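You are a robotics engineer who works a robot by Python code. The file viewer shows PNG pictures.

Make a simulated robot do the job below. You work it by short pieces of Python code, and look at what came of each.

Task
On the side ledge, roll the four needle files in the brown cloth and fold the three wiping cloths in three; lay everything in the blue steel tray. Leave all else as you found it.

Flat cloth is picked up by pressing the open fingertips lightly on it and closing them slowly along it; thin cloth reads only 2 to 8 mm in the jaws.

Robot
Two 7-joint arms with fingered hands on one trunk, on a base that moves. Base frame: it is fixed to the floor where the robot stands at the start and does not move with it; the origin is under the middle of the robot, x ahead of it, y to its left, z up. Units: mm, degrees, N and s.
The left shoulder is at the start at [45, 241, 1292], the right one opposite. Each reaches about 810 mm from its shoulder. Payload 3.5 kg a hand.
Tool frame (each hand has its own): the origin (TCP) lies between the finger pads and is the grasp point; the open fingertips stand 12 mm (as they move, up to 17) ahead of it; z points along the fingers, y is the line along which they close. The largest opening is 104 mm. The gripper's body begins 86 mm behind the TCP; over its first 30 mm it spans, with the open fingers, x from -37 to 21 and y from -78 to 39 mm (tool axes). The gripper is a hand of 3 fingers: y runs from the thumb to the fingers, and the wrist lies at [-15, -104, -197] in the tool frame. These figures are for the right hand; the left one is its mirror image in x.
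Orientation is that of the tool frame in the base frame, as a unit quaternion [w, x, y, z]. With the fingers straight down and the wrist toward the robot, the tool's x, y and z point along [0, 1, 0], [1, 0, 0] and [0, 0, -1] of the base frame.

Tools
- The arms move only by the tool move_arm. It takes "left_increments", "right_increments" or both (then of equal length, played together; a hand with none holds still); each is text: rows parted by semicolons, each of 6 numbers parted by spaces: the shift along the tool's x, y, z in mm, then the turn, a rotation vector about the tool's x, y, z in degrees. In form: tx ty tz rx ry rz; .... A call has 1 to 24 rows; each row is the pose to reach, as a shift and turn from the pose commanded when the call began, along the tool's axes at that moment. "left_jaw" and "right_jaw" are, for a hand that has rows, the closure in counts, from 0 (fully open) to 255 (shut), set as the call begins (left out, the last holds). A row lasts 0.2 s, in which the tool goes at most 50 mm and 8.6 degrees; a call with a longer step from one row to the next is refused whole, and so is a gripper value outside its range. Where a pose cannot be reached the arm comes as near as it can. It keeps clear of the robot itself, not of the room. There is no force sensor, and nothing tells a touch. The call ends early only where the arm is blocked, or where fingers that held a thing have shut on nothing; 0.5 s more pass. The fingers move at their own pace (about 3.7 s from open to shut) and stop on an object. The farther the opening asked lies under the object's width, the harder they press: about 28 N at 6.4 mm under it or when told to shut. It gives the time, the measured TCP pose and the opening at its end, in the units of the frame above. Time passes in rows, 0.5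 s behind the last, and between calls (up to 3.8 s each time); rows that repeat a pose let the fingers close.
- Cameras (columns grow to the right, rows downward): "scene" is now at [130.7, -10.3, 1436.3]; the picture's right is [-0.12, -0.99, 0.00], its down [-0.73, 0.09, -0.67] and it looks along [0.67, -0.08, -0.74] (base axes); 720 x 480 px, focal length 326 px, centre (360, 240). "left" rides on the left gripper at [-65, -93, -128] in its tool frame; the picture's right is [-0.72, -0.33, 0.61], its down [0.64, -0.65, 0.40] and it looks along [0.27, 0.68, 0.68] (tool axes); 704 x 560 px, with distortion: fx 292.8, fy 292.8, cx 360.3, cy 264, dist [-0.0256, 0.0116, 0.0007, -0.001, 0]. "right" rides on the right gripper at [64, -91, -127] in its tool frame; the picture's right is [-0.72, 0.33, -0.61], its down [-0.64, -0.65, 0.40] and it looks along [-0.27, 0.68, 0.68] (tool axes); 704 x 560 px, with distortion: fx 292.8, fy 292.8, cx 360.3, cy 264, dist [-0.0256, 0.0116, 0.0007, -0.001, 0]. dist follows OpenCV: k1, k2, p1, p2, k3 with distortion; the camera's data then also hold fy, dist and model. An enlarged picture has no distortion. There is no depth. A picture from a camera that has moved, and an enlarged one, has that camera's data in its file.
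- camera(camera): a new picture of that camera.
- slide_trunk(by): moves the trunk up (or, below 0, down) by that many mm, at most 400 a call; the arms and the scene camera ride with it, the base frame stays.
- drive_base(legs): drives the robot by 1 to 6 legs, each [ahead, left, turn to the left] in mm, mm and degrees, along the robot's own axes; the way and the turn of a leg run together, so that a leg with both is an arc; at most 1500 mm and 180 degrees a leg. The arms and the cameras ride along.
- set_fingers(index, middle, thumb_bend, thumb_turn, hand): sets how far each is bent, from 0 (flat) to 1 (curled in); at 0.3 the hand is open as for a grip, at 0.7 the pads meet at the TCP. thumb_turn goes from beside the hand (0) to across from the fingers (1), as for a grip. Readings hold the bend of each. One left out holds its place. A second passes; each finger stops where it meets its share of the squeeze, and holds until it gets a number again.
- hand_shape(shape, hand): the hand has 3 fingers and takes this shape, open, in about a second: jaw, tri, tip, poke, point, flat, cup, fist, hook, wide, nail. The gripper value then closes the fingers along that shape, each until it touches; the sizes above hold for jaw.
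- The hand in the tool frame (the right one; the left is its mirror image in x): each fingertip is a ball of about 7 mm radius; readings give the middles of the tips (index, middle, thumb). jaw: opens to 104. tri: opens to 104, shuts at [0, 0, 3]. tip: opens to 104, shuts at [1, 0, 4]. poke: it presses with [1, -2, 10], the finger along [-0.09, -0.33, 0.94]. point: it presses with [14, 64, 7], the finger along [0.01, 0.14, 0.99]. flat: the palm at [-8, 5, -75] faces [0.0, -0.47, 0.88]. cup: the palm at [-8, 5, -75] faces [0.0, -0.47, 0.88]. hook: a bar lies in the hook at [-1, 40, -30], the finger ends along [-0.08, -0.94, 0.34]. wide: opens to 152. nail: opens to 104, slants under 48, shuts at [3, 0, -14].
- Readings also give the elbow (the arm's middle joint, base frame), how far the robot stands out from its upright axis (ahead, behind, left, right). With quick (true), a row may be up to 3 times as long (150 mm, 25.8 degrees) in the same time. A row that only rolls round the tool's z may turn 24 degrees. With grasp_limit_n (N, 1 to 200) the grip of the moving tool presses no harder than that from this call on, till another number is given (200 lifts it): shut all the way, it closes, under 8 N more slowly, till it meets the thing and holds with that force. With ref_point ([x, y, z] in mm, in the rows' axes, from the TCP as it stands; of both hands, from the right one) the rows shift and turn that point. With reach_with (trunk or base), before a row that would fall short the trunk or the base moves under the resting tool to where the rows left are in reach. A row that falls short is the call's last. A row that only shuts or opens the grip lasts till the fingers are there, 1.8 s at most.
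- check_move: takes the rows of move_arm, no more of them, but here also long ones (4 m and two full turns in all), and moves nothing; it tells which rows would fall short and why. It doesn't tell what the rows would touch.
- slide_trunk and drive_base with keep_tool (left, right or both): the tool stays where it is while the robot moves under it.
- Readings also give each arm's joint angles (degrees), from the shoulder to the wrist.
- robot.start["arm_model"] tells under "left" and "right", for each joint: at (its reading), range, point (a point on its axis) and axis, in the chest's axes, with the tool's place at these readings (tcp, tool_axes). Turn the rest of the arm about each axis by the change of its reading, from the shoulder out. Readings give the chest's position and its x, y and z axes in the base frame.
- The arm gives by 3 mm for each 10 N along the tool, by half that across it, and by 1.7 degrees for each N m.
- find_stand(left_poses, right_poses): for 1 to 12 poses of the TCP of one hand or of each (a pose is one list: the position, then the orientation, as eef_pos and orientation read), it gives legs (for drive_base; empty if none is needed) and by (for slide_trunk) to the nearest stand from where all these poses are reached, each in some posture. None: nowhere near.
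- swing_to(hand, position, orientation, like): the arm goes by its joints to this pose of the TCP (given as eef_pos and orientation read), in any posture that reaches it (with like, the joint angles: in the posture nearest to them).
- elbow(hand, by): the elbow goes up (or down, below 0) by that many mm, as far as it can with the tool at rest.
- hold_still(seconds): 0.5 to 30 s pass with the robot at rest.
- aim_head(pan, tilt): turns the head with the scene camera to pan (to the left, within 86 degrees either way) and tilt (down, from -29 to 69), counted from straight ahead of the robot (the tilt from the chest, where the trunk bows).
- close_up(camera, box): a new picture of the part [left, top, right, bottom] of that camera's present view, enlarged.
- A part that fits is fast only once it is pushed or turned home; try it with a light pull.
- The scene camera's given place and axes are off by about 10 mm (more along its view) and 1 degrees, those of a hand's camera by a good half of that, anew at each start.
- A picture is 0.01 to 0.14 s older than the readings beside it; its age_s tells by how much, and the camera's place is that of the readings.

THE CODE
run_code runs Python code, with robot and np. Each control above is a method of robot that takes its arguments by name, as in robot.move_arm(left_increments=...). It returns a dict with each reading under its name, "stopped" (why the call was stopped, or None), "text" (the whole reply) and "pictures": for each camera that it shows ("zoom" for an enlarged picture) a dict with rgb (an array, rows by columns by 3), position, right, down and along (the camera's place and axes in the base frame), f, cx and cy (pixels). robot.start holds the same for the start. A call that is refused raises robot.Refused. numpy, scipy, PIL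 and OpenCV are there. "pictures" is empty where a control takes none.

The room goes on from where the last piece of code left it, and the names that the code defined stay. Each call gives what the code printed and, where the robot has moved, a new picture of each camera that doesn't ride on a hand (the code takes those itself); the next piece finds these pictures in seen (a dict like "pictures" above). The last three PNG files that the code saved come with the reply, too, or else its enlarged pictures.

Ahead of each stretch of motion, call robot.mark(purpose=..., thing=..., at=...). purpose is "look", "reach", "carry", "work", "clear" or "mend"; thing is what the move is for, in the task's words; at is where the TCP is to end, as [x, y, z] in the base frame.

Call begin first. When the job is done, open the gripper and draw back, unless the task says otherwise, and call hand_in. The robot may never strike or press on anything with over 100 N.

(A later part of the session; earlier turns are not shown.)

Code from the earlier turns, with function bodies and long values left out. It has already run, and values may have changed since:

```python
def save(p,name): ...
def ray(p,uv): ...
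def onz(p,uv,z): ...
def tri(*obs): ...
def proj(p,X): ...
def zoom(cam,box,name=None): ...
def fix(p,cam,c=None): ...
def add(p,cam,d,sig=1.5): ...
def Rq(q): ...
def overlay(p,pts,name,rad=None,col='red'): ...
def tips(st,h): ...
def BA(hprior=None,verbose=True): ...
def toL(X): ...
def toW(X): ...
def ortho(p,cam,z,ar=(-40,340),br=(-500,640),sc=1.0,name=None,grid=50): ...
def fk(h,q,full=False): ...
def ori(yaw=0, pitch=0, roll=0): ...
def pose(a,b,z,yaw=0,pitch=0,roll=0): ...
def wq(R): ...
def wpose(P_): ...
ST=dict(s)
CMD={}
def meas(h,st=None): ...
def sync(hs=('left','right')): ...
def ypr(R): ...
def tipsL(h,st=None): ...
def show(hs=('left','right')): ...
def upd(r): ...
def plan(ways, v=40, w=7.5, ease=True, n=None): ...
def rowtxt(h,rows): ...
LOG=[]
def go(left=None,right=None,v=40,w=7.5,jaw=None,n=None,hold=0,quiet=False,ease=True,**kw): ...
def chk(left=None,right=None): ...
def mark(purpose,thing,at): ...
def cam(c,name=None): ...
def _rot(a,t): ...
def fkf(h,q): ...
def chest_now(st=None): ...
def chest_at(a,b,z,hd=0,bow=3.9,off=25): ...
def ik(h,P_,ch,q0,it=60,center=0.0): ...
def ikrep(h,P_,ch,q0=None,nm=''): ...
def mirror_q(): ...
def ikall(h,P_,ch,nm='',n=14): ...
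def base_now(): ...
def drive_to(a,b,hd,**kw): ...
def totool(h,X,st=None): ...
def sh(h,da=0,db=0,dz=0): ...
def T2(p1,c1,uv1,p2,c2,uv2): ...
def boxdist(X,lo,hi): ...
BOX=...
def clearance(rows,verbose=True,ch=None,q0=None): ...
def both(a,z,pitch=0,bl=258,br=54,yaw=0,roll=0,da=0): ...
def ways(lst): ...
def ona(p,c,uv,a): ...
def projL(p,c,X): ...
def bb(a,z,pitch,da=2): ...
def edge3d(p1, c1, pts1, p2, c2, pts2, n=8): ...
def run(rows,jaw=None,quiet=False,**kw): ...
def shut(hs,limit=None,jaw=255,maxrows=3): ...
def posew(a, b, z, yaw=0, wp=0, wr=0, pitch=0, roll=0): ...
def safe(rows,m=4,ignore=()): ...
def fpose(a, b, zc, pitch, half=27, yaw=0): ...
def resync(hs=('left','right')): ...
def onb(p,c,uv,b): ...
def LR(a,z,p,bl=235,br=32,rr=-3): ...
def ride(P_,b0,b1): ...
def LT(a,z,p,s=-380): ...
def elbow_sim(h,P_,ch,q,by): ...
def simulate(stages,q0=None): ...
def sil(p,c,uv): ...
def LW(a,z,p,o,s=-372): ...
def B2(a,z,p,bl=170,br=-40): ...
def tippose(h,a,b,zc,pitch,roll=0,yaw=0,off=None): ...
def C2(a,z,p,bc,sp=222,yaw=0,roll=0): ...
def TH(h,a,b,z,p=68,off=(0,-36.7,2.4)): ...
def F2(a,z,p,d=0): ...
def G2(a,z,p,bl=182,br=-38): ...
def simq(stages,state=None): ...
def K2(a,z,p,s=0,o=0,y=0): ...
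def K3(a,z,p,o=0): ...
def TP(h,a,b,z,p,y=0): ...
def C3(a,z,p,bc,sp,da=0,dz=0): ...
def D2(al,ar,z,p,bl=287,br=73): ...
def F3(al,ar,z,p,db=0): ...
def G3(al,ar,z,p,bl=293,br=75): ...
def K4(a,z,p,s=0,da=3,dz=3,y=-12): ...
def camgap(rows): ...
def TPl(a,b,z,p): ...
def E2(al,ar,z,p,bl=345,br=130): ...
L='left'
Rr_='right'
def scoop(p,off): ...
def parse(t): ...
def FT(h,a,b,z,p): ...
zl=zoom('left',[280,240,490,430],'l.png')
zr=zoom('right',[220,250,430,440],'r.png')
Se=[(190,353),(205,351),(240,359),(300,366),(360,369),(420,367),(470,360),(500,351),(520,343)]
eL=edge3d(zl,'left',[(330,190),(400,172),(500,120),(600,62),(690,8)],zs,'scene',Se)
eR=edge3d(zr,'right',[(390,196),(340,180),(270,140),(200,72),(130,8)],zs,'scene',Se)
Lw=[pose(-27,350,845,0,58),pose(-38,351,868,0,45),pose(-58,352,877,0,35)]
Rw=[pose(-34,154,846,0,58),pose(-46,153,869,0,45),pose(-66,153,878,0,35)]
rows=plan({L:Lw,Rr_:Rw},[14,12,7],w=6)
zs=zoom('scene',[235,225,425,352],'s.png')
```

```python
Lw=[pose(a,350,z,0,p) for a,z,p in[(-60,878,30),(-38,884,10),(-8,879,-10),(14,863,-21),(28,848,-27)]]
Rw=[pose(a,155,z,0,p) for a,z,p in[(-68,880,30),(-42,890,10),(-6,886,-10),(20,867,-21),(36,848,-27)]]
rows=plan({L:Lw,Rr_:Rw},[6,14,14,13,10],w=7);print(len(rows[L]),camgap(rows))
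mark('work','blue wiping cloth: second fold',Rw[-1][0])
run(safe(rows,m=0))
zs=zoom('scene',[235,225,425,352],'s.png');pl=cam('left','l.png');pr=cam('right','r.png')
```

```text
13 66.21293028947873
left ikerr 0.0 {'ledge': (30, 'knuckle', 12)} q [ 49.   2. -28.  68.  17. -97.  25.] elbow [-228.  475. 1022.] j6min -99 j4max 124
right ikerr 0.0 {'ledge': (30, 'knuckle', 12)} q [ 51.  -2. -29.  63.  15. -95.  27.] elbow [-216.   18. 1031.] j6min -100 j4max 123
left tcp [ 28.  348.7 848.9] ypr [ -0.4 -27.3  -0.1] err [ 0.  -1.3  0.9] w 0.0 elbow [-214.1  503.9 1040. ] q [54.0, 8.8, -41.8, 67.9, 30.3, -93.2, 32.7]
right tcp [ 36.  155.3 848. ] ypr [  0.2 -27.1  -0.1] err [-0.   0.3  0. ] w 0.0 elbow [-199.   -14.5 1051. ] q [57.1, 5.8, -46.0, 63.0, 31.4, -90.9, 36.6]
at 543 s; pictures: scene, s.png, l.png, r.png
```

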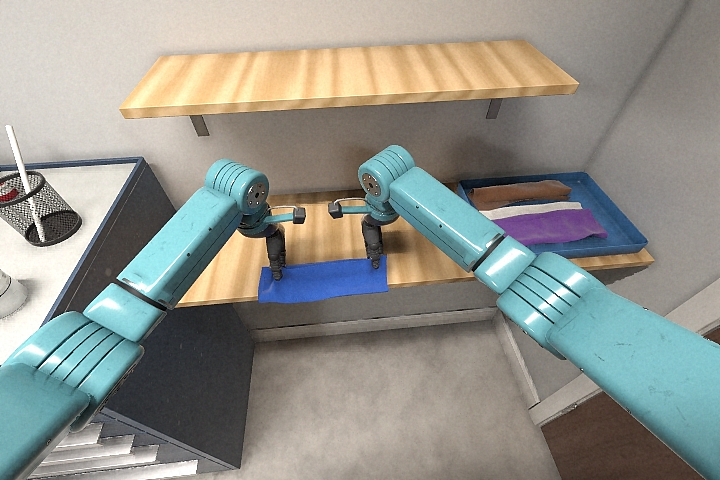

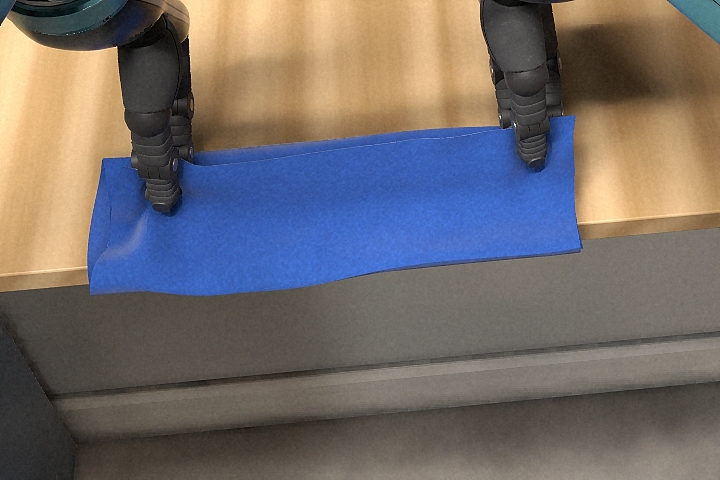

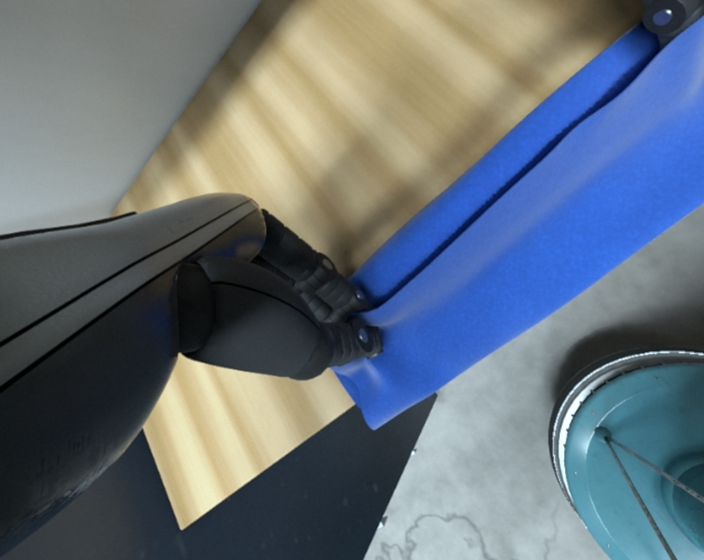

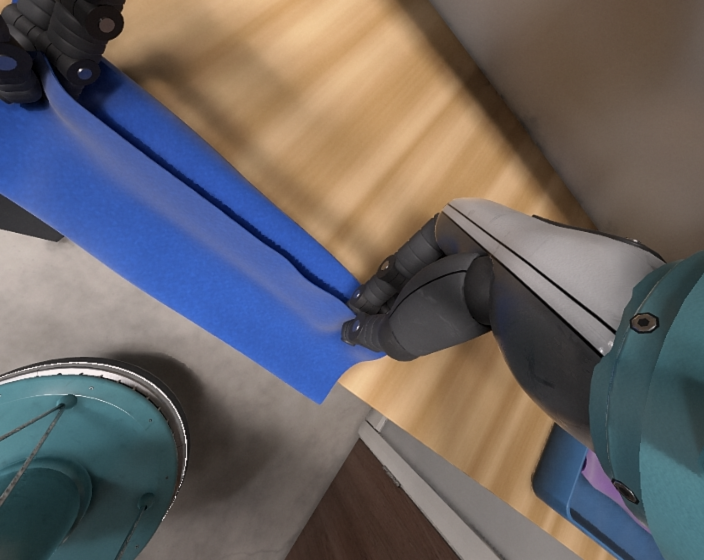

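```python
ortho(zs,'scene',824,(-50,100),(100,400),3.0,'o.png',grid=20);
print('near L',edge3d(pl,'left',[(375,428),(440,388),(520,335),(600,278),(700,210)],zs,'scene',[(90,294),(150,292),(200,296),(260,292),(330,283),(390,269),(480,260),(581,250)]).round(0))
print('near R',edge3d(pr,'right',[(320,402),(260,365),(190,320),(120,275),(60,235)],zs,'scene',[(90,294),(150,292),(200,296),(260,292),(330,283),(390,269),(480,260),(581,250)]).round(0))
print('F',edge3d(pr,'right',[(80,103),(120,133),(170,172),(230,215),(290,260),(335,297)],zs,'scene',[(183,160),(200,165),(260,158),(330,150),(400,143),(450,138),(480,131),(505,127)]).round(0))
```

```text
near L [[-21. 389. 823.   0.]
 [-23. 341. 818.   0.]
 [-24. 287. 816.   0.]
 [-22. 241. 822.   0.]
 [-22. 194. 823.   0.]]
near R [[-18. 132. 819.   0.]
 [-20. 181. 820.   0.]
 [-21. 230. 821.   0.]
 [-23. 274. 815.   0.]
 [-23. 308. 813.   0.]]
F [[ 32. 325. 855.   0.]
 [ 33. 307. 855.   0.]
 [ 33. 281. 856.   0.]
 [ 36. 249. 853.   0.]
 [ 38. 211. 852.   0.]
 [ 37. 179. 857.   0.]]
at 543 s; pictures: o.png
```

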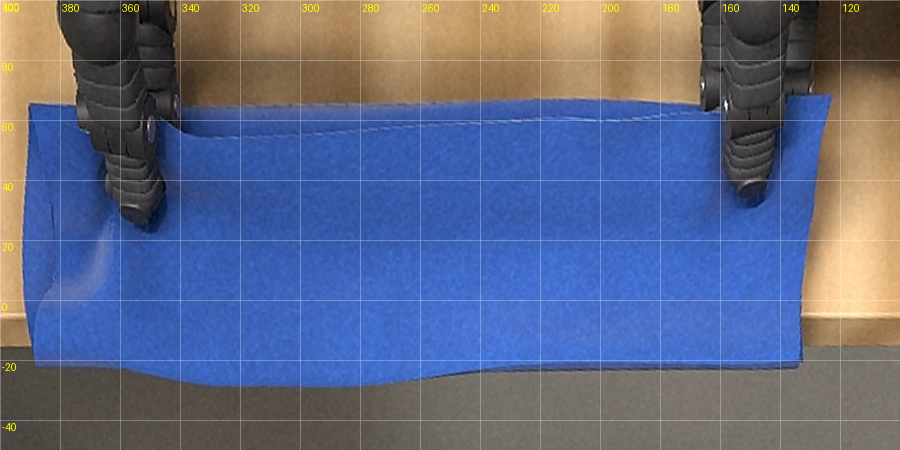

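```python
def relp(a0,b0,b1):
    r=[pose(a0+d,b0,z,0,p) for d,z,p in[(2,847.5,-27),(4,847,-27),(5,847,-27),(6,848,-27),(6,850,-27),(6,853,-27),(7,857,-27),(7,862,-26)]]
    w=[pose(a0+7,b0,873,0,-23),pose(32,b0,888,0,-14),pose(-15,(b0+b1)/2,888,0,20),pose(-54,b1,852,0,50),pose(-48,b1,819,0,58)]
    return r,w
rl,wl=relp(28,350,353);rr,wr=relp(36,155,162)
keep=dict(CMD);CMD[L]=rl[-1];CMD[Rr_]=rr[-1]
r2=plan({L:wl,Rr_:wr},[10,16,30,30,24],w=8);CMD.update(keep)
rows={L:rl+r2[L],Rr_:rr+r2[Rr_]};print(len(rows[L]),camgap(rows))
mark('clear','blue wiping cloth: let go of the second flap',wr[-1][0])
run(safe(rows,m=0),jaw={L:158,Rr_:158})
zs=zoom('scene',[235,225,425,352],'s.png');zl=zoom('left',[320,230,540,400],'l.png');zr=zoom('right',[200,230,420,400],'r.png')
```

```text
21 62.0403094769844
left ikerr 0.0 {'ledge': (29, 'knuckle', 2)} q [ 11.  25. -61.  92. -90. -61. 113.] elbow [-417.  579.  945.] j6min -94 j4max 120
right ikerr 0.0 {'shelf': (40, 'wrist', 7), 'ledge': (29, 'knuckle', 2)} q [ 21.  21. -76.  88. -81. -73. 111.] elbow [-367.  -91.  947.] j6min -93 j4max 117
left tcp [-47.7 352.9 819.4] ypr [ 0.4 58.1 -0.6] err [ 0.3 -0.1  0.4] w 38.1 elbow [-416.1  580.2  945. ] q [10.9, 25.3, -61.3, 92.1, -89.7, -60.9, 113.7]
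right tcp [-48.  162.1 819.2] ypr [ 0.  58.  -0.1] err [-0.   0.1  0.2] w 38.6 elbow [-365.8  -91.5  947. ] q [20.7, 21.6, -76.1, 88.6, -81.0, -73.2, 110.4]
at 547 s; pictures: scene, s.png, l.png, r.png
```

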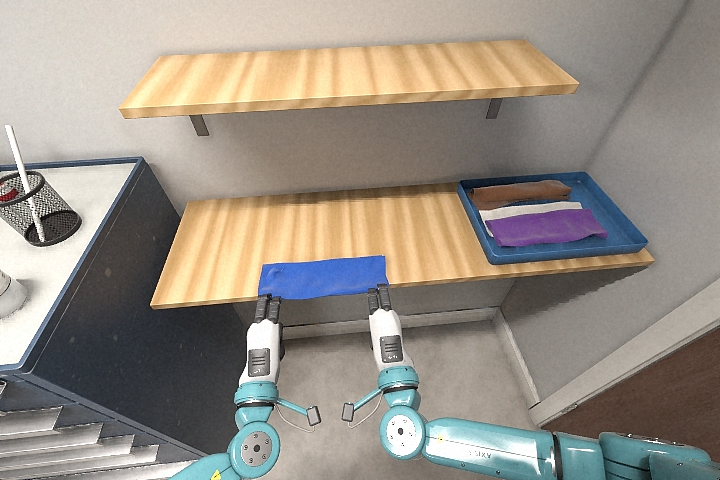

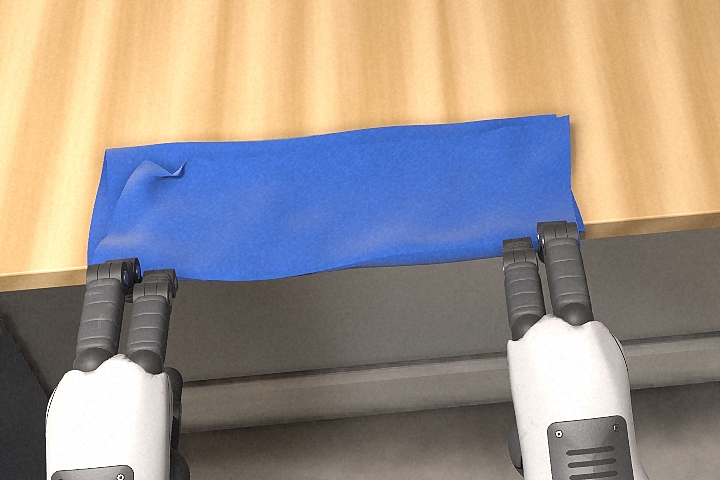

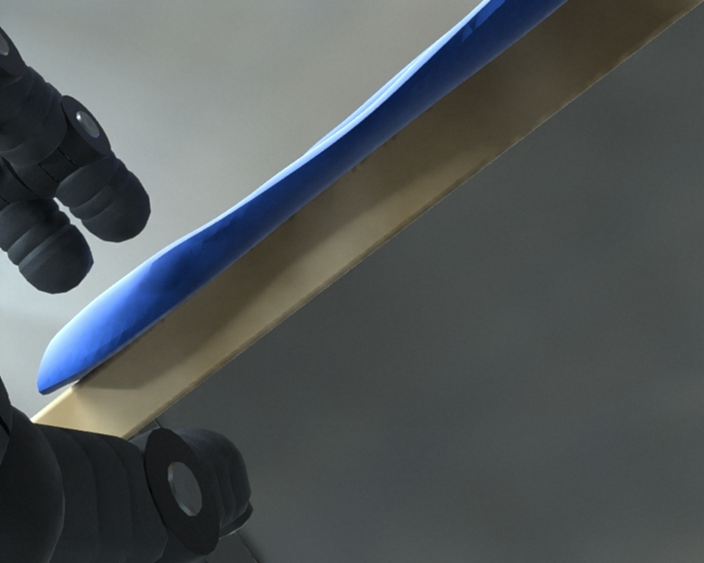

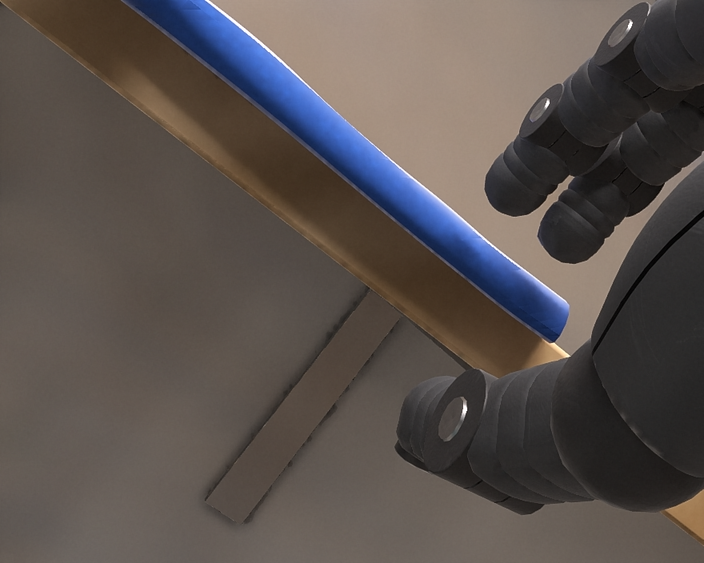

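```python
ortho(zs,'scene',825,(-50,100),(100,400),3.0,'o.png',grid=20);z1=zoom('scene',[252,252,308,300],'s.png')
print(T2(zr,'right',(568,303),zs,'scene',(584,226)))
for a_ in(-18,-14,-10): print(a_,[ona(zl,'left',uv,a_).round(0) for uv in[(40,370),(42,392),(150,260),(260,187)]],[ona(zr,'right',uv,a_).round(0) for uv in[(568,303),(553,342),(450,212),(430,250)]])
print([ona(zl,'left',uv,-3).round(0) for uv in[(78,380),(200,283),(200,385)]],[ona(zr,'right',uv,-3).round(0) for uv in[(568,354),(370,288)]])
```

```text
(array([-10.5, 131.5, 830.3]), np.float64(1.1479197990313255))
-18 [array([-18., 387., 826.]), array([-18., 390., 822.]), array([-18., 352., 830.]), array([-18., 325., 827.])] [array([-18., 136., 830.]), array([-18., 134., 820.]), array([-18., 173., 828.]), array([-18., 171., 819.])]
-14 [array([-14., 389., 827.]), array([-14., 392., 823.]), array([-14., 354., 830.]), array([-14., 326., 827.])] [array([-14., 134., 830.]), array([-14., 132., 821.]), array([-14., 172., 829.]), array([-14., 170., 819.])]
-10 [array([-10., 392., 827.]), array([-10., 394., 823.]), array([-10., 355., 830.]), array([-10., 327., 828.])] [array([-10., 133., 830.]), array([-10., 130., 821.]), array([-10., 170., 829.]), array([-10., 169., 819.])]
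[array([ -3., 389., 820.]), array([ -3., 352., 820.]), array([ -3., 366., 803.])] [array([ -3., 121., 821.]), array([ -3., 172., 804.])]
at 547 s; pictures: o.png, s.png
```

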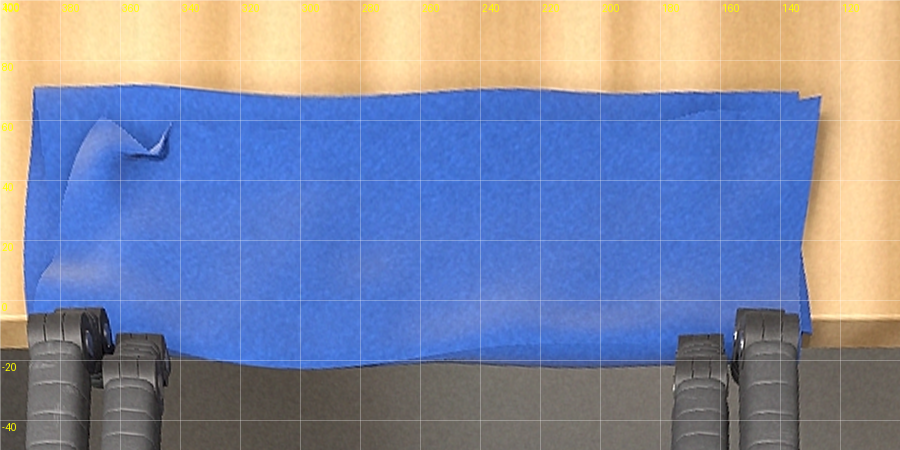

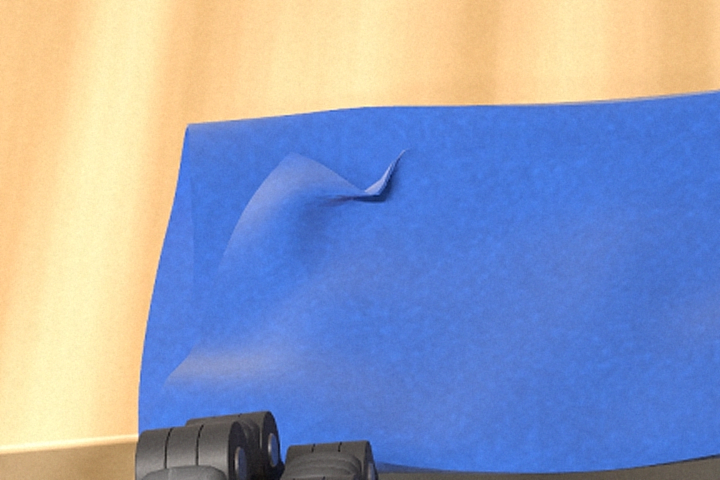

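```python
rows=plan({L:[pose(-14,346,822,0,55),pose(-0.5,345,824,0,55)],Rr_:[pose(-15,160,820,0,55),pose(-1.5,160,822,0,55)]},[16,7]);print(len(rows[L]),camgap(rows))
mark('reach','blue wiping cloth: near fold',rows[Rr_][-1][0])
run(safe(rows,m=-5))
print(tipsL(L),tipsL(Rr_))
zl=zoom('left',[320,250,480,390],'l.png');zr=zoom('right',[240,250,400,390],'r.png');zs=zoom('scene',[235,225,425,352],'s.png')
```

```text
6 56.016144811626496
left ikerr 0.0 {'ledge': (33, 'knuckle', 4)} q [ 16.  22. -58.  89. -82. -55. 109.] elbow [-388.  565.  945.] j6min -60 j4max 92
right ikerr 0.0 {'ledge': (32, 'knuckle', 5)} q [ 25.  21. -73.  86. -74. -67. 109.] elbow [-342.  -86.  953.] j6min -72 j4max 88
left tcp [ -0.4 344.5 823.7] ypr [ 0.1 54.7 -0.1] err [ 0.1 -0.5 -0.3] w 38.1 elbow [-388.2  564.5  944. ] q [16.0, 21.9, -58.1, 89.2, -82.0, -54.7, 108.3]
right tcp [ -1.8 159.7 821.6] ypr [ 0.2 54.7 -0.4] err [-0.3 -0.3 -0.4] w 38.6 elbow [-343.4  -85.8  952. ] q [24.9, 20.5, -72.3, 86.2, -74.2, -66.9, 108.2]
[[ 18.4 338.7 843.5]
 [ 18.2 355.7 843.9]
 [-14.1 344.5 799.1]] [[ 17.2 165.5 840.8]
 [ 17.2 149.  840.9]
 [-15.9 159.7 797.4]]
at 549 s; pictures: scene, l.png, r.png, s.png
```

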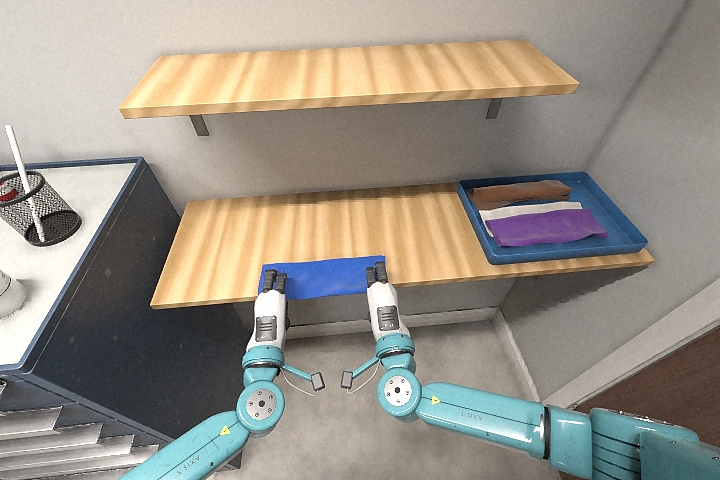

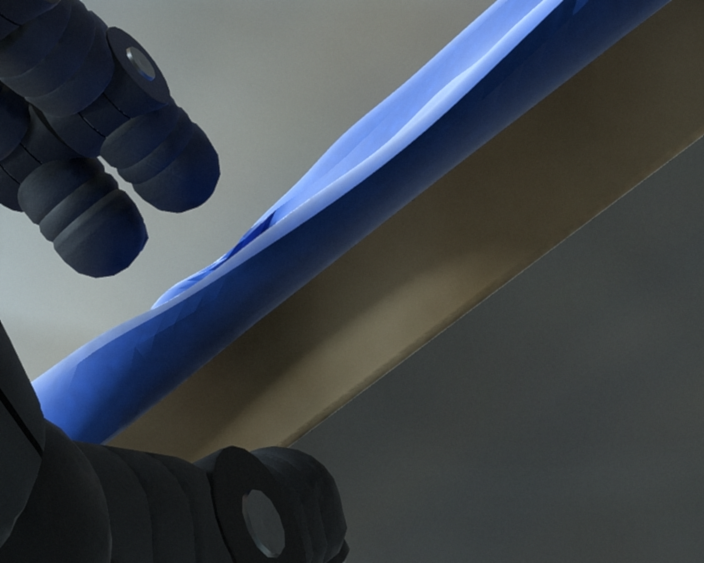

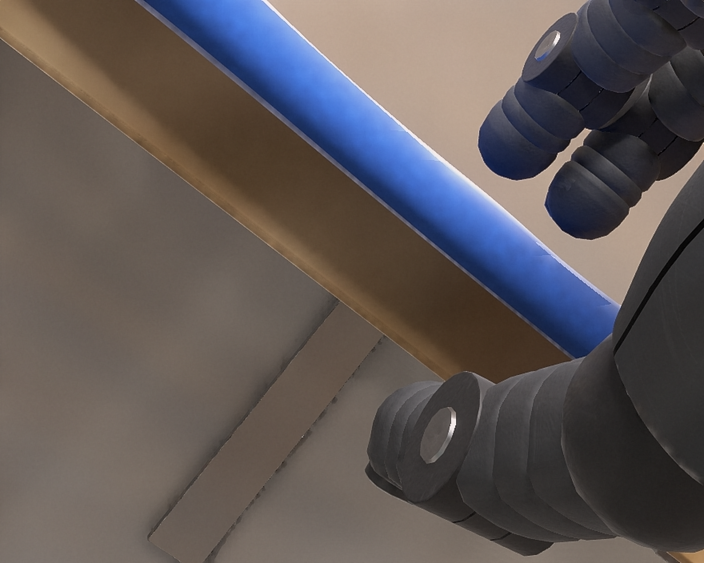

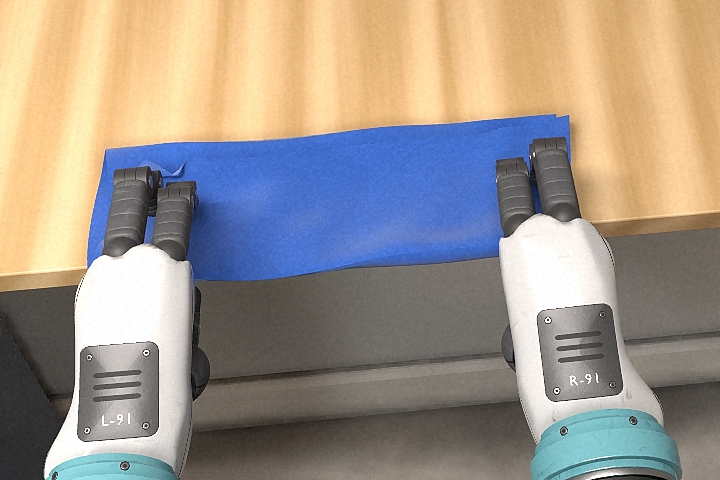

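```python
rows=plan({L:[pose(-6.5,345,834,0,55)],Rr_:[pose(-7.5,160,832.5,0,55)]},n=7,ease=False)
for h in rows: rows[h]+=[rows[h][-1]]*2
run(safe(rows,m=-5),jaw={L:255,Rr_:255},grasp_limit_n=15)
print(tipsL(L),tipsL(Rr_))
zl=zoom('left',[320,250,480,390],'l.png');zr=zoom('right',[240,250,400,390],'r.png');zs=zoom('scene',[235,225,425,352],'s.png')
```

```text
left ikerr 0.0 {'ledge': (35, 'knuckle', 0)} q [ 15.  23. -58.  93. -81. -55. 106.] elbow [-394.  570.  945.] j6min -55 j4max 93
right ikerr 0.0 {'ledge': (33, 'knuckle', 0)} q [ 24.  22. -72.  90. -74. -67. 106.] elbow [-346.  -91.  953.] j6min -67 j4max 90
left tcp [ -6.4 344.5 833.8] ypr [ 0.1 54.7 -0.1] err [ 0.1 -0.5 -0.2] w 0.0 elbow [-394.1  569.6  945. ] q [15.0, 22.9, -57.7, 92.6, -80.8, -54.9, 105.7]
right tcp [ -7.8 159.5 832.6] ypr [ 0.2 54.7 -0.4] err [-0.3 -0.5  0.1] w 0.0 elbow [-347.5  -91.5  953. ] q [24.2, 21.6, -71.9, 89.9, -73.5, -67.4, 105.6]
[[ -4.2 337.6 831. ]
 [ -2.8 355.1 832.2]
 [-11.2 343.4 821.7]] [[ -4.2 167.7 831.4]
 [ -3.5 148.7 833. ]
 [-11.9 158.9 820.1]]
at 552 s; pictures: scene, l.png, r.png, s.png
```

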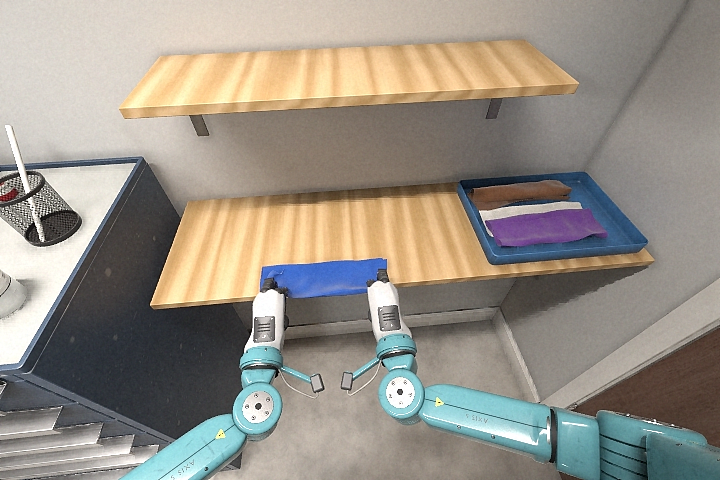

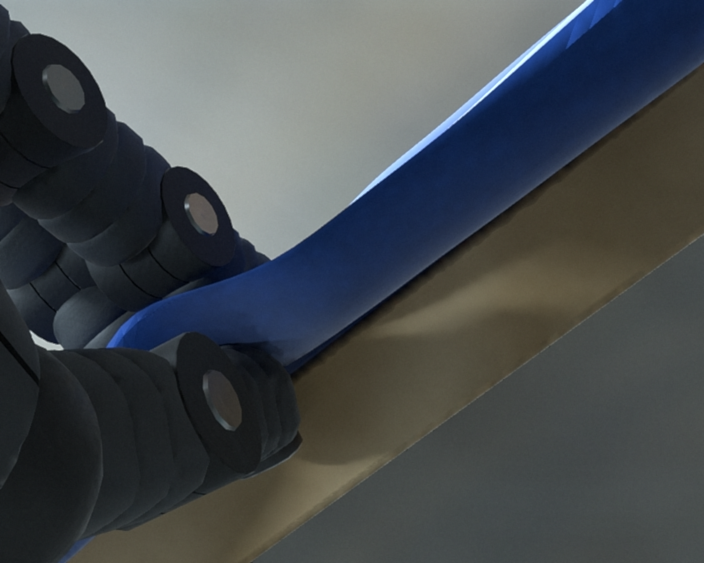

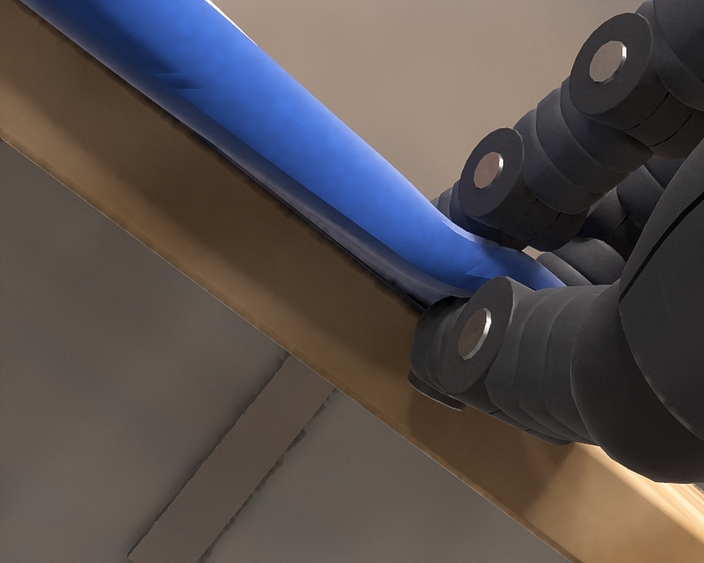

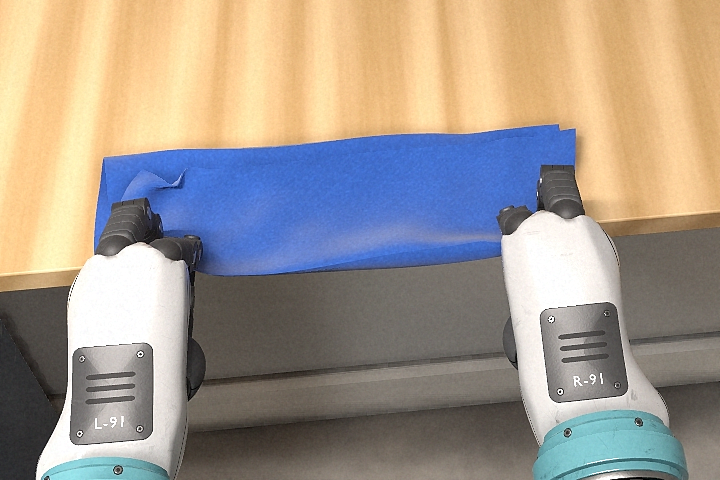

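```python
rows=plan({L:[pose(-5,345,855,0,54),pose(10,345,905,0,52),pose(15,345,950,0,50)],Rr_:[pose(-6,160,854,0,54),pose(10,160,905,0,52),pose(15,160,950,0,50)]},[9,15,15]);print(len(rows[L]))
mark('carry','blue wiping cloth',[62,-340,850])
run(safe(rows,m=-5))
zs=zoom('scene',[235,200,425,327],'s.png');pl=cam('left','l.png');zt=zoom('scene',[450,160,660,280],'t.png')
```

```text
10
left ikerr 0.0 {} q [ 21.  26. -51. 116. -50. -59.  73.] elbow [-366.  585.  958.] j6min -59 j4max 116
right ikerr 0.0 {} q [ 31.  25. -64. 113. -50. -70.  78.] elbow [-317. -110.  973.] j6min -70 j4max 113
left tcp [ 15.1 345.2 950.1] ypr [-0.2 49.8 -0.2] err [0.1 0.2 0.1] w 0.0 elbow [-362.6  588.   960. ] q [21.3, 26.2, -52.0, 116.1, -49.7, -59.3, 73.0]
right tcp [ 15.1 160.1 949.8] ypr [ 0.2 50.  -0.3] err [ 0.1  0.1 -0.2] w 0.0 elbow [-314.1 -110.4  974. ] q [31.3, 25.3, -65.1, 113.3, -49.8, -70.7, 78.7]
at 554 s; pictures: scene, s.png, l.png, t.png
```

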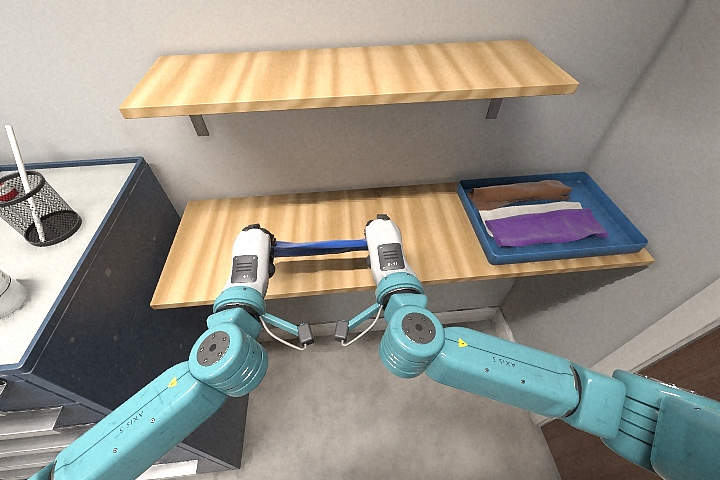

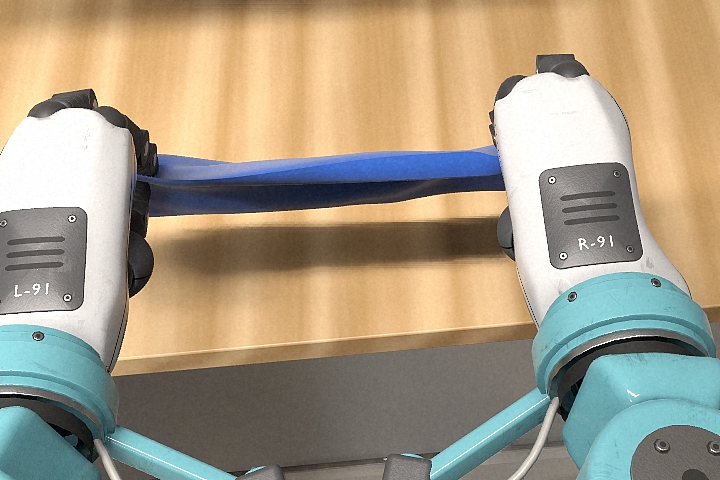

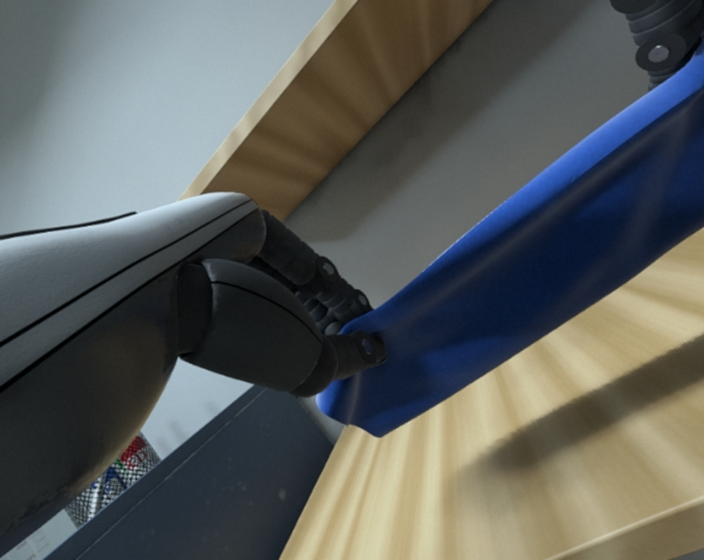

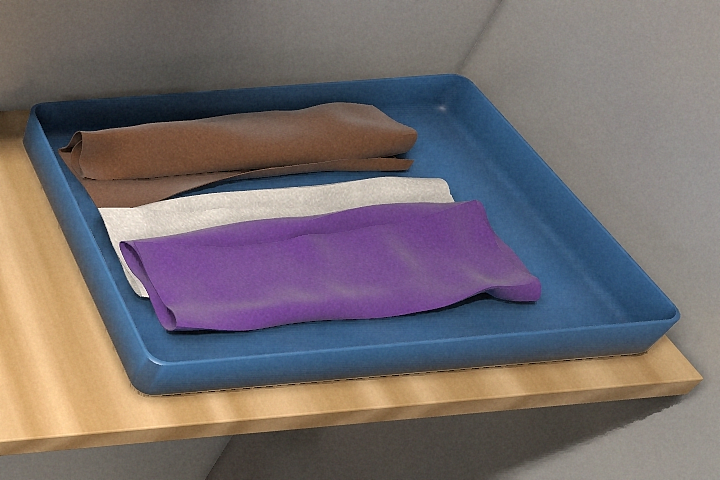

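```python
def K5(a,z,p,s=-10,da=2,dz=1,y=-12,sp=185): return pose(a+da,-152+s,z-dz,y,p),pose(a-da,-152-sp+s,z+dz,y,p)
P0,R0_=meas(L);kc=onb(pl,'left',(368,347),P0[1]-9);print('knuckle tool',R0_.inv().apply(kc-P0).round(0))
over=ways([K5(95,948,40),K5(131,930,32)])
layd=ways([K5(131,915,30),K5(112,907,28),K5(90,889,25),K5(74,866,22),K5(66,848,20)])
out=ways([K5(68,865,18),K5(68,900,20),K5(-20,940,36,s=30)])
for el in(0,-30,-60):
    stg=([('elbow','right',el)] if el else [])+[('drive',(-450,82,-26.6))]
    M,st=simq(stg);print(el,'drive',M)
    M,st=simq([('go',over),('go',layd),('go',out)],st);print('   ',M)
print(BOX)
```

```text
knuckle tool [ -9. -19. -14.]
0 drive {'err': 0, 'side': 78, 'tray': 128, 'shelf': 123, 'cab': 225, 'j2': 25, 'j4': 113, 'j6r': -71}
    {'err': 0, 'side': -28, 'tray': 19, 'shelf': 102, 'cab': 253, 'j2': -7, 'j4': 68, 'j6r': -29}
-30 drive {'err': 0, 'side': 128, 'tray': 128, 'shelf': 123, 'cab': 225, 'j2': 18, 'j4': 113, 'j6r': -59}
    {'err': 0, 'side': -9, 'tray': 19, 'shelf': 102, 'cab': 253, 'j2': -7, 'j4': 68, 'j6r': -30}
-60 drive {'err': 0, 'side': 215, 'tray': 128, 'shelf': 123, 'cab': 225, 'j2': 1, 'j4': 113, 'j6r': -39}
    {'err': 0, 'side': 30, 'tray': 19, 'shelf': 102, 'cab': 253, 'j2': -7, 'j4': 68, 'j6r': -30}
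{'shelf': ([109, -168, 1140], [305, 518, 1158]), 'ledge': ([-3, -452, 795], [305, 601, 820]), 'wall': ([302, -500, 0], [400, 900, 2000]), 'side': ([-900, -600, 0], [400, -456, 2200]), 'cab': ([-175, 622, 0], [300, 1300, 965]), 'tray': ([20, -432, 820], [272, -86, 855]), 'frame': ([-200, -600, 0], [-95, -440, 2200]), 'things': ([-110, 660, 960], [300, 1300, 1130])}
at 554 s; pictures: none, as the robot has not moved
```

```python
for i in(128,129,130,131,132,151,152,153,154):
    d=parse(LOG[i]);print(i,d['time_s'],toL(d['right_eef_pos']).round(0),'elbow',toL(d['right_elbow']).round(0),d['right_joint angles'],toL(d['chest position']).round(0))
for el in(-50,-60,-70):
    M,st=simq([('elbow','right',el),('drive',(-450,82,-26.6))])
    for nm,w_ in(('over',over),('lay',layd),('out',out)):
        M,st=simq([('go',w_)],st);q,e,pts=ik('right',st[3]['right'],st[0],st[2]['right'],25);print(el,nm,M['side'],M['j2'],q.round(0),pts[3].round(0))
```

```text
128 331.6 [ 15. -30. 945.] elbow [-418. -227.  984.] [8.9, 15.4, -40.0, 102.5, -67.3, -42.6, 80.5] [-485.   76. 1278.]
129 340.6 [ 160. -342.  906.] elbow [-308. -321. 1076.] [48.1, 17.1, -54.1, 58.5, -14.7, -18.8, 62.8] [-388.   58. 1279.]
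130 347.7 [ 132. -341.  842.] elbow [-276. -331. 1116.] [60.4, 17.0, -78.1, 48.3, 27.1, -24.4, 46.8] [-389.   58. 1278.]
131 348.9 [ 126. -341.  844.] elbow [-319. -323. 1068.] [46.4, 18.7, -59.7, 55.8, -12.8, -18.3, 65.8] [-388.   58. 1278.]
132 351.8 [  99. -329.  915.] elbow [-341. -375. 1102.] [52.4, 30.3, -68.0, 81.6, 3.4, -39.6, 62.8] [-388.   58. 1279.]
151 415.6 [ 15.  94. 949.] elbow [-304. -176. 1049.] [38.6, 27.9, -80.3, 101.3, -52.9, -72.4, 98.1] [-483.  183. 1279.]
152 422.1 [ 144. -339.  918.] elbow [-321. -305. 1102.] [56.0, 14.0, -61.9, 48.7, -12.6, -15.4, 68.2] [-425.   71. 1278.]
153 424.8 [  89. -339.  847.] elbow [-358. -309. 1071.] [47.1, 17.9, -60.4, 52.9, -21.0, -14.9, 74.2] [-425.   71. 1279.]
154 427.3 [  71. -318.  918.] elbow [-365. -364. 1121.] [58.8, 28.8, -75.9, 77.6, 5.7, -37.6, 67.1] [-425.   71. 1279.]
-50 over 56 -4 [ 52.  19. -46.  71.  10. -32.  35.] [-343. -331. 1037.]
-50 lay 45 -7 [ 46.  25. -50.  75.  17. -37.  34.] [-379. -344. 1022.]
-50 out 25 -7 [ 26.  37. -39. 115.  -5. -44.  49.] [-487. -357.  998.]
-60 over 59 -4 [ 51.  19. -44.  71.  10. -32.  33.] [-343. -327. 1034.]
-60 lay 49 -7 [ 45.  24. -48.  75.  17. -38.  32.] [-380. -340. 1019.]
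-60 out 30 -7 [ 25.  36. -37. 115.  -5. -44.  46.] [-488. -352.  993.]
-70 over 59 -4 [ 51.  19. -44.  71.  10. -32.  33.] [-343. -327. 1034.]
-70 lay 49 -7 [ 45.  24. -48.  75.  17. -38.  32.] [-380. -340. 1019.]
-70 out 30 -7 [ 25.  36. -37. 115.  -5. -44.  46.] [-488. -352.  993.]
at 554 s; pictures: none, as the robot has not moved
```

```python
def worst(stand,dz,poses):
    ch=chest_now();ch=(ch[0]+[-12*dz/50,0,dz],ch[1])
    st=(ch,base_now(),{h:np.array(ST[h+'_joint angles']) for h in CMD},dict(CMD))
    M,st=simq([('elbow','right',-55),('drive',stand)],st);res=[]
    for w_ in poses:
        M,st=simq([('go',w_)],st);q=st[2]['right'];P_=st[3]['right'];e0=ik('right',P_,st[0],q,25)[2][3]
        for k in range(30):
            if q[2]<-76: break
            q,_=elbow_sim('right',P_,st[0],q,6)
        e1=ik('right',P_,st[0],q,25)[2][3]
        res.append((M['err'],M['side'],M['j2'],M['j4'],int(e0[1]),int(e1[1]),int(q[2])))
    return res
out1=ways([K5(68,865,18),K5(68,900,20)]);out2=ways([K5(-10,935,36,s=50)])
for stand,dz in(((-450,82,-26.6),50),((-450,82,-26.6),0),((-480,100,-27),0),((-470,125,-30),0),((-490,130,-30),0)):
    print(stand,dz,worst(stand,dz,[over,layd,out1,out2]))
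```

```text
(-450, 82, -26.6) 50 [(0, 68, -5, 57, -315, -341, -79), (0, 57, -9, 53, -331, -350, -79), (0, 37, -9, 66, -353, -370, -77), (0, 34, -6, 79, -341, -395, -78)]
(-450, 82, -26.6) 0 [(0, 59, -4, 71, -327, -372, -77), (0, 49, -7, 68, -340, -382, -79), (0, 35, -7, 78, -355, -396, -77), (0, 34, -5, 90, -339, -415, -77)]
(-480, 100, -27) 0 [(0, 68, -6, 56, -304, -331, -77), (0, 61, -9, 52, -321, -346, -78), (0, 53, -9, 65, -337, -362, -76), (0, 47, -7, 79, -333, -392, -76)]
(-470, 125, -30) 0 [(0, 68, -7, 49, -287, -302, -79), (0, 61, -10, 44, -305, -315, -76), (0, 60, -10, 59, -322, -334, -76), (0, 56, -8, 74, -325, -368, -77)]
(-490, 130, -30) 0 [(0, 68, -7, 34, -264, -267, -77), (0, 61, -11, 26, -291, -294, -79), (0, 60, -10, 49, -312, -315, -77), (0, 57, -8, 66, -331, -358, -76)]
at 554 s; pictures: none, as the robot has not moved
```

```python
mark('carry','blue wiping cloth',[64,-347,849])
r=upd(robot.elbow(hand='right',by=-50));sync();show((Rr_,))
M,st=simq([('drive',(-470,125,-30)),('go',over),('go',layd)]);print(M);assert M['side']>25 and M['err']<2
drive_to(-470,125,-30)
M,st=simq([('go',over),('go',layd)]);print(M);assert M['side']>25 and M['err']<2
rows=plan(over,[26,14]);print(len(rows[L]),camgap(rows),[round(float(np.linalg.norm(l[0]-r[0]))) for l,r in zip(rows[L],rows[Rr_])])
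run(safe(rows))
zs=zoom('scene',[240,140,440,273],'s.png');pl=cam('left','l.png');pr=cam('right','r.png')
```

```text
right tcp [ 15.7 160.4 950.1] ypr [ 0.3 49.9 -0.3] err [0. 0. 0.] w 0.0 elbow [-399.2  -42.2  929. ] q [11.0, 10.3, -40.4, 113.3, -56.0, -49.6, 60.4]
{'err': 0, 'side': 61, 'tray': 19, 'shelf': 102, 'cab': 200, 'j2': -10, 'j4': 45, 'j6r': -16}
base [-475.2  128.   -30.1]
left tcp [ 35.  -44.1 949.7] ypr [-30.7  49.8  -0.1] err [0. 0. 0.] w 0.0 elbow [-167.6  356.5  960. ] q [21.3, 26.2, -52.0, 116.1, -49.8, -59.3, 73.0]
right tcp [ -58.7 -203.5  950.3] ypr [-30.5  50.   -0.2] err [0. 0. 0.] w 0.0 elbow [-518.4 -168.2  929. ] q [11.1, 10.4, -40.5, 113.4, -56.0, -49.7, 60.5]
{'err': 0, 'side': 61, 'tray': 19, 'shelf': 102, 'cab': 222, 'j2': -10, 'j4': 44, 'j6r': -16}
12 54.183892729968605 [183, 180, 180, 180, 182, 183, 184, 185, 185, 185, 185, 185]
left ikerr 0.0 {} q [ 46.  -6. -42.  67. -39. -67.  67.] elbow [-148.  155. 1012.] j6min -71 j4max 114
right ikerr 0.0 {} q [ 68.  15. -67.  48.  21. -17.  42.] elbow [-336. -294. 1095.] j6min -48 j4max 111
left tcp [ 133.2 -162.9  929.2] ypr [-12.   32.   -0.1] err [ 0.2 -0.9  0.2] w 0.0 elbow [-118.8  163.8 1029. ] q [52.2, -1.2, -54.4, 67.2, -29.7, -72.2, 74.6]
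right tcp [ 129.2 -346.9  931.8] ypr [-12.   32.5   0.2] err [0.2 0.1 0.8] w 0.0 elbow [-336.4 -295.4 1096. ] q [68.3, 15.6, -68.3, 48.3, 20.2, -16.7, 44.1]
at 561 s; pictures: scene, s.png, l.png, r.png
```

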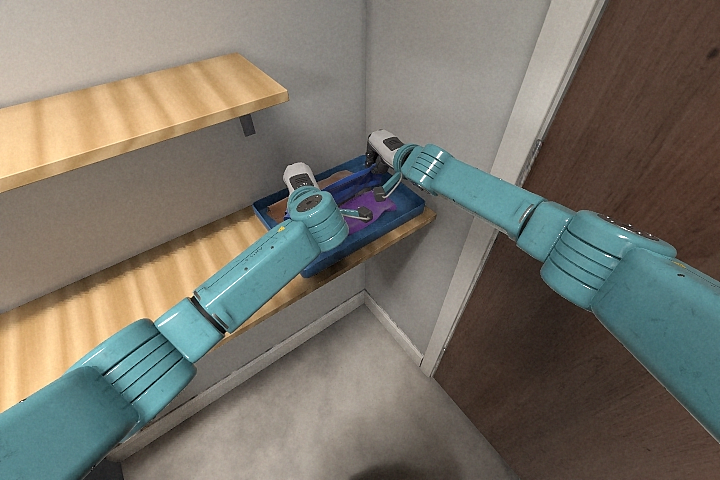

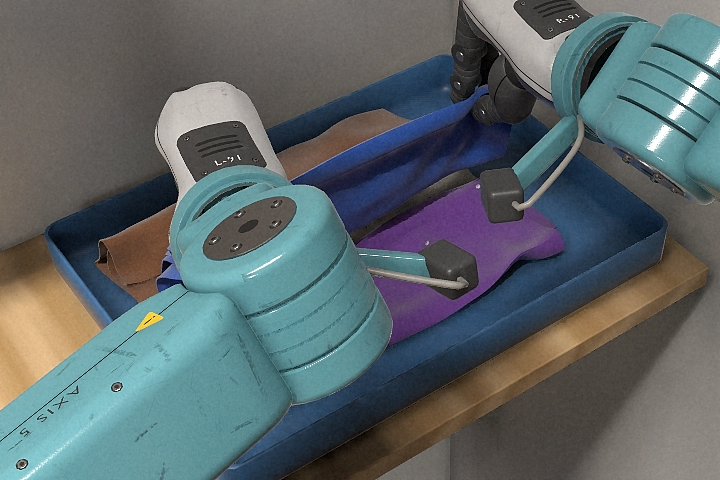

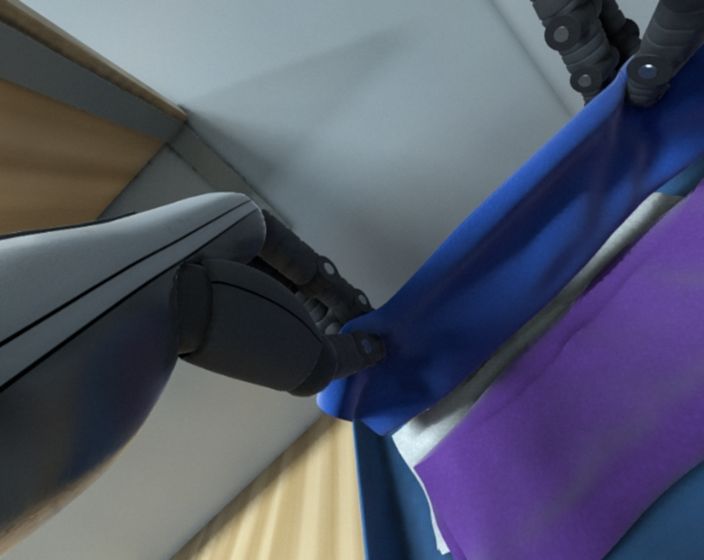

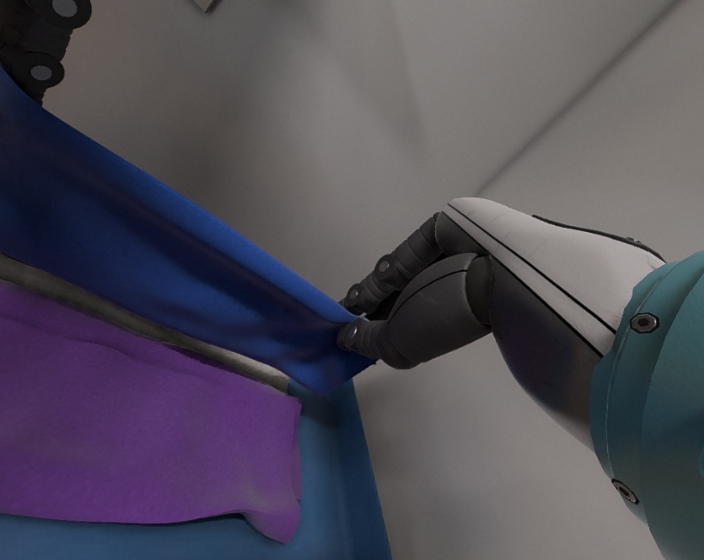

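```python
z1=zoom('scene',[320,150,400,215],'s.png')
Sb=[(345,243),(375,222),(410,198),(450,176),(480,165),(505,155)]
print('bottom',edge3d(pl,'left',[(470,375),(520,332),(560,295),(610,240),(650,198)],zs,'scene',Sb).round(0))
print('bottom',edge3d(pr,'right',[(100,295),(150,317),(200,338),(290,378)],zs,'scene',Sb).round(0))
for a_ in(135,145,155): print(a_,ona(pl,'left',(385,436),a_).round(0),ona(pr,'right',(325,394),a_).round(0))
print('purple near corner R',T2(pr,'right',(288,542),zs,'scene',(562,253)))
```

```text
bottom [[  52. -196.  935.    4.]
 [  94. -220.  894.    1.]
 [ 118. -253.  873.    0.]
 [ 135. -301.  863.    0.]
 [ 131. -328.  869.    0.]]
bottom [[  93. -235.  900.    0.]
 [ 105. -253.  889.    0.]
 [ 119. -279.  878.    0.]
 [ 118. -336.  880.    0.]]
135 [ 135. -126.  869.] [ 135. -379.  865.]
145 [ 145. -121.  861.] [ 145. -388.  857.]
155 [ 155. -116.  853.] [ 155. -397.  848.]
purple near corner R (array([  63.1, -373.3,  826.7]), np.float64(2.7455848044254485))
at 561 s; pictures: s.png
```

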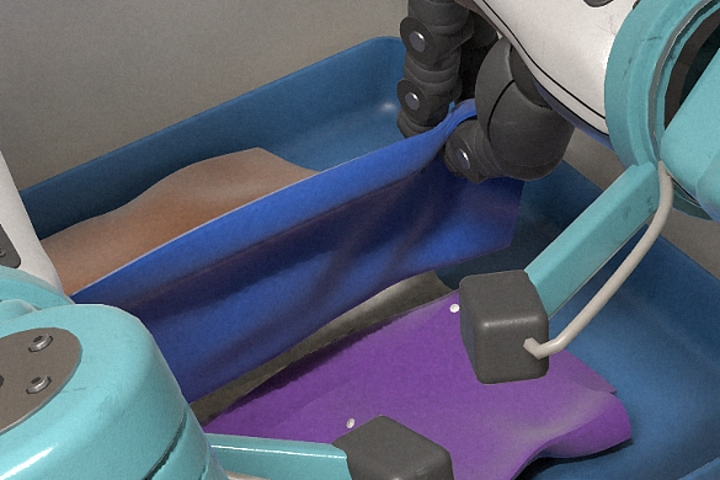

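```python
layd=ways([K5(123,904,30),K5(104,898,28),K5(86,883,26),K5(73,866,24),K5(67,850,23)])
rows=plan(layd,[12,11,11,10,8]);print(len(rows[L]),camgap(rows))
run(safe(rows))
zs=zoom('scene',[240,140,440,273],'s.png');pl=cam('left','l.png');pr=cam('right','r.png')
```

```text
12 64.3670106500352
left ikerr 0.0 {'tray': (22, 'knuckle', 11)} q [ 45.  -4. -56.  66. -29. -74.  77.] elbow [-151.  163. 1004.] j6min -75 j4max 68
right ikerr 0.0 {'tray': (24, 'knuckle', 11)} q [ 62.  23. -72.  57.  23. -21.  44.] elbow [-375. -314. 1072.] j6min -22 j4max 58
left tcp [  68.8 -162.7  849.3] ypr [-12.1  23.1   0.2] err [-0.2 -0.7  0.3] w 0.0 elbow [-127.9  164.3 1021. ] q [51.0, -1.4, -66.8, 65.2, -19.9, -76.7, 84.2]
right tcp [  65.3 -347.   851. ] ypr [-12.2  23.4   0.1] err [ 0.3 -0.  -0. ] w 0.0 elbow [-376.1 -313.1 1069. ] q [61.4, 22.5, -70.8, 57.2, 22.3, -21.2, 43.9]
at 564 s; pictures: scene, s.png, l.png, r.png
```

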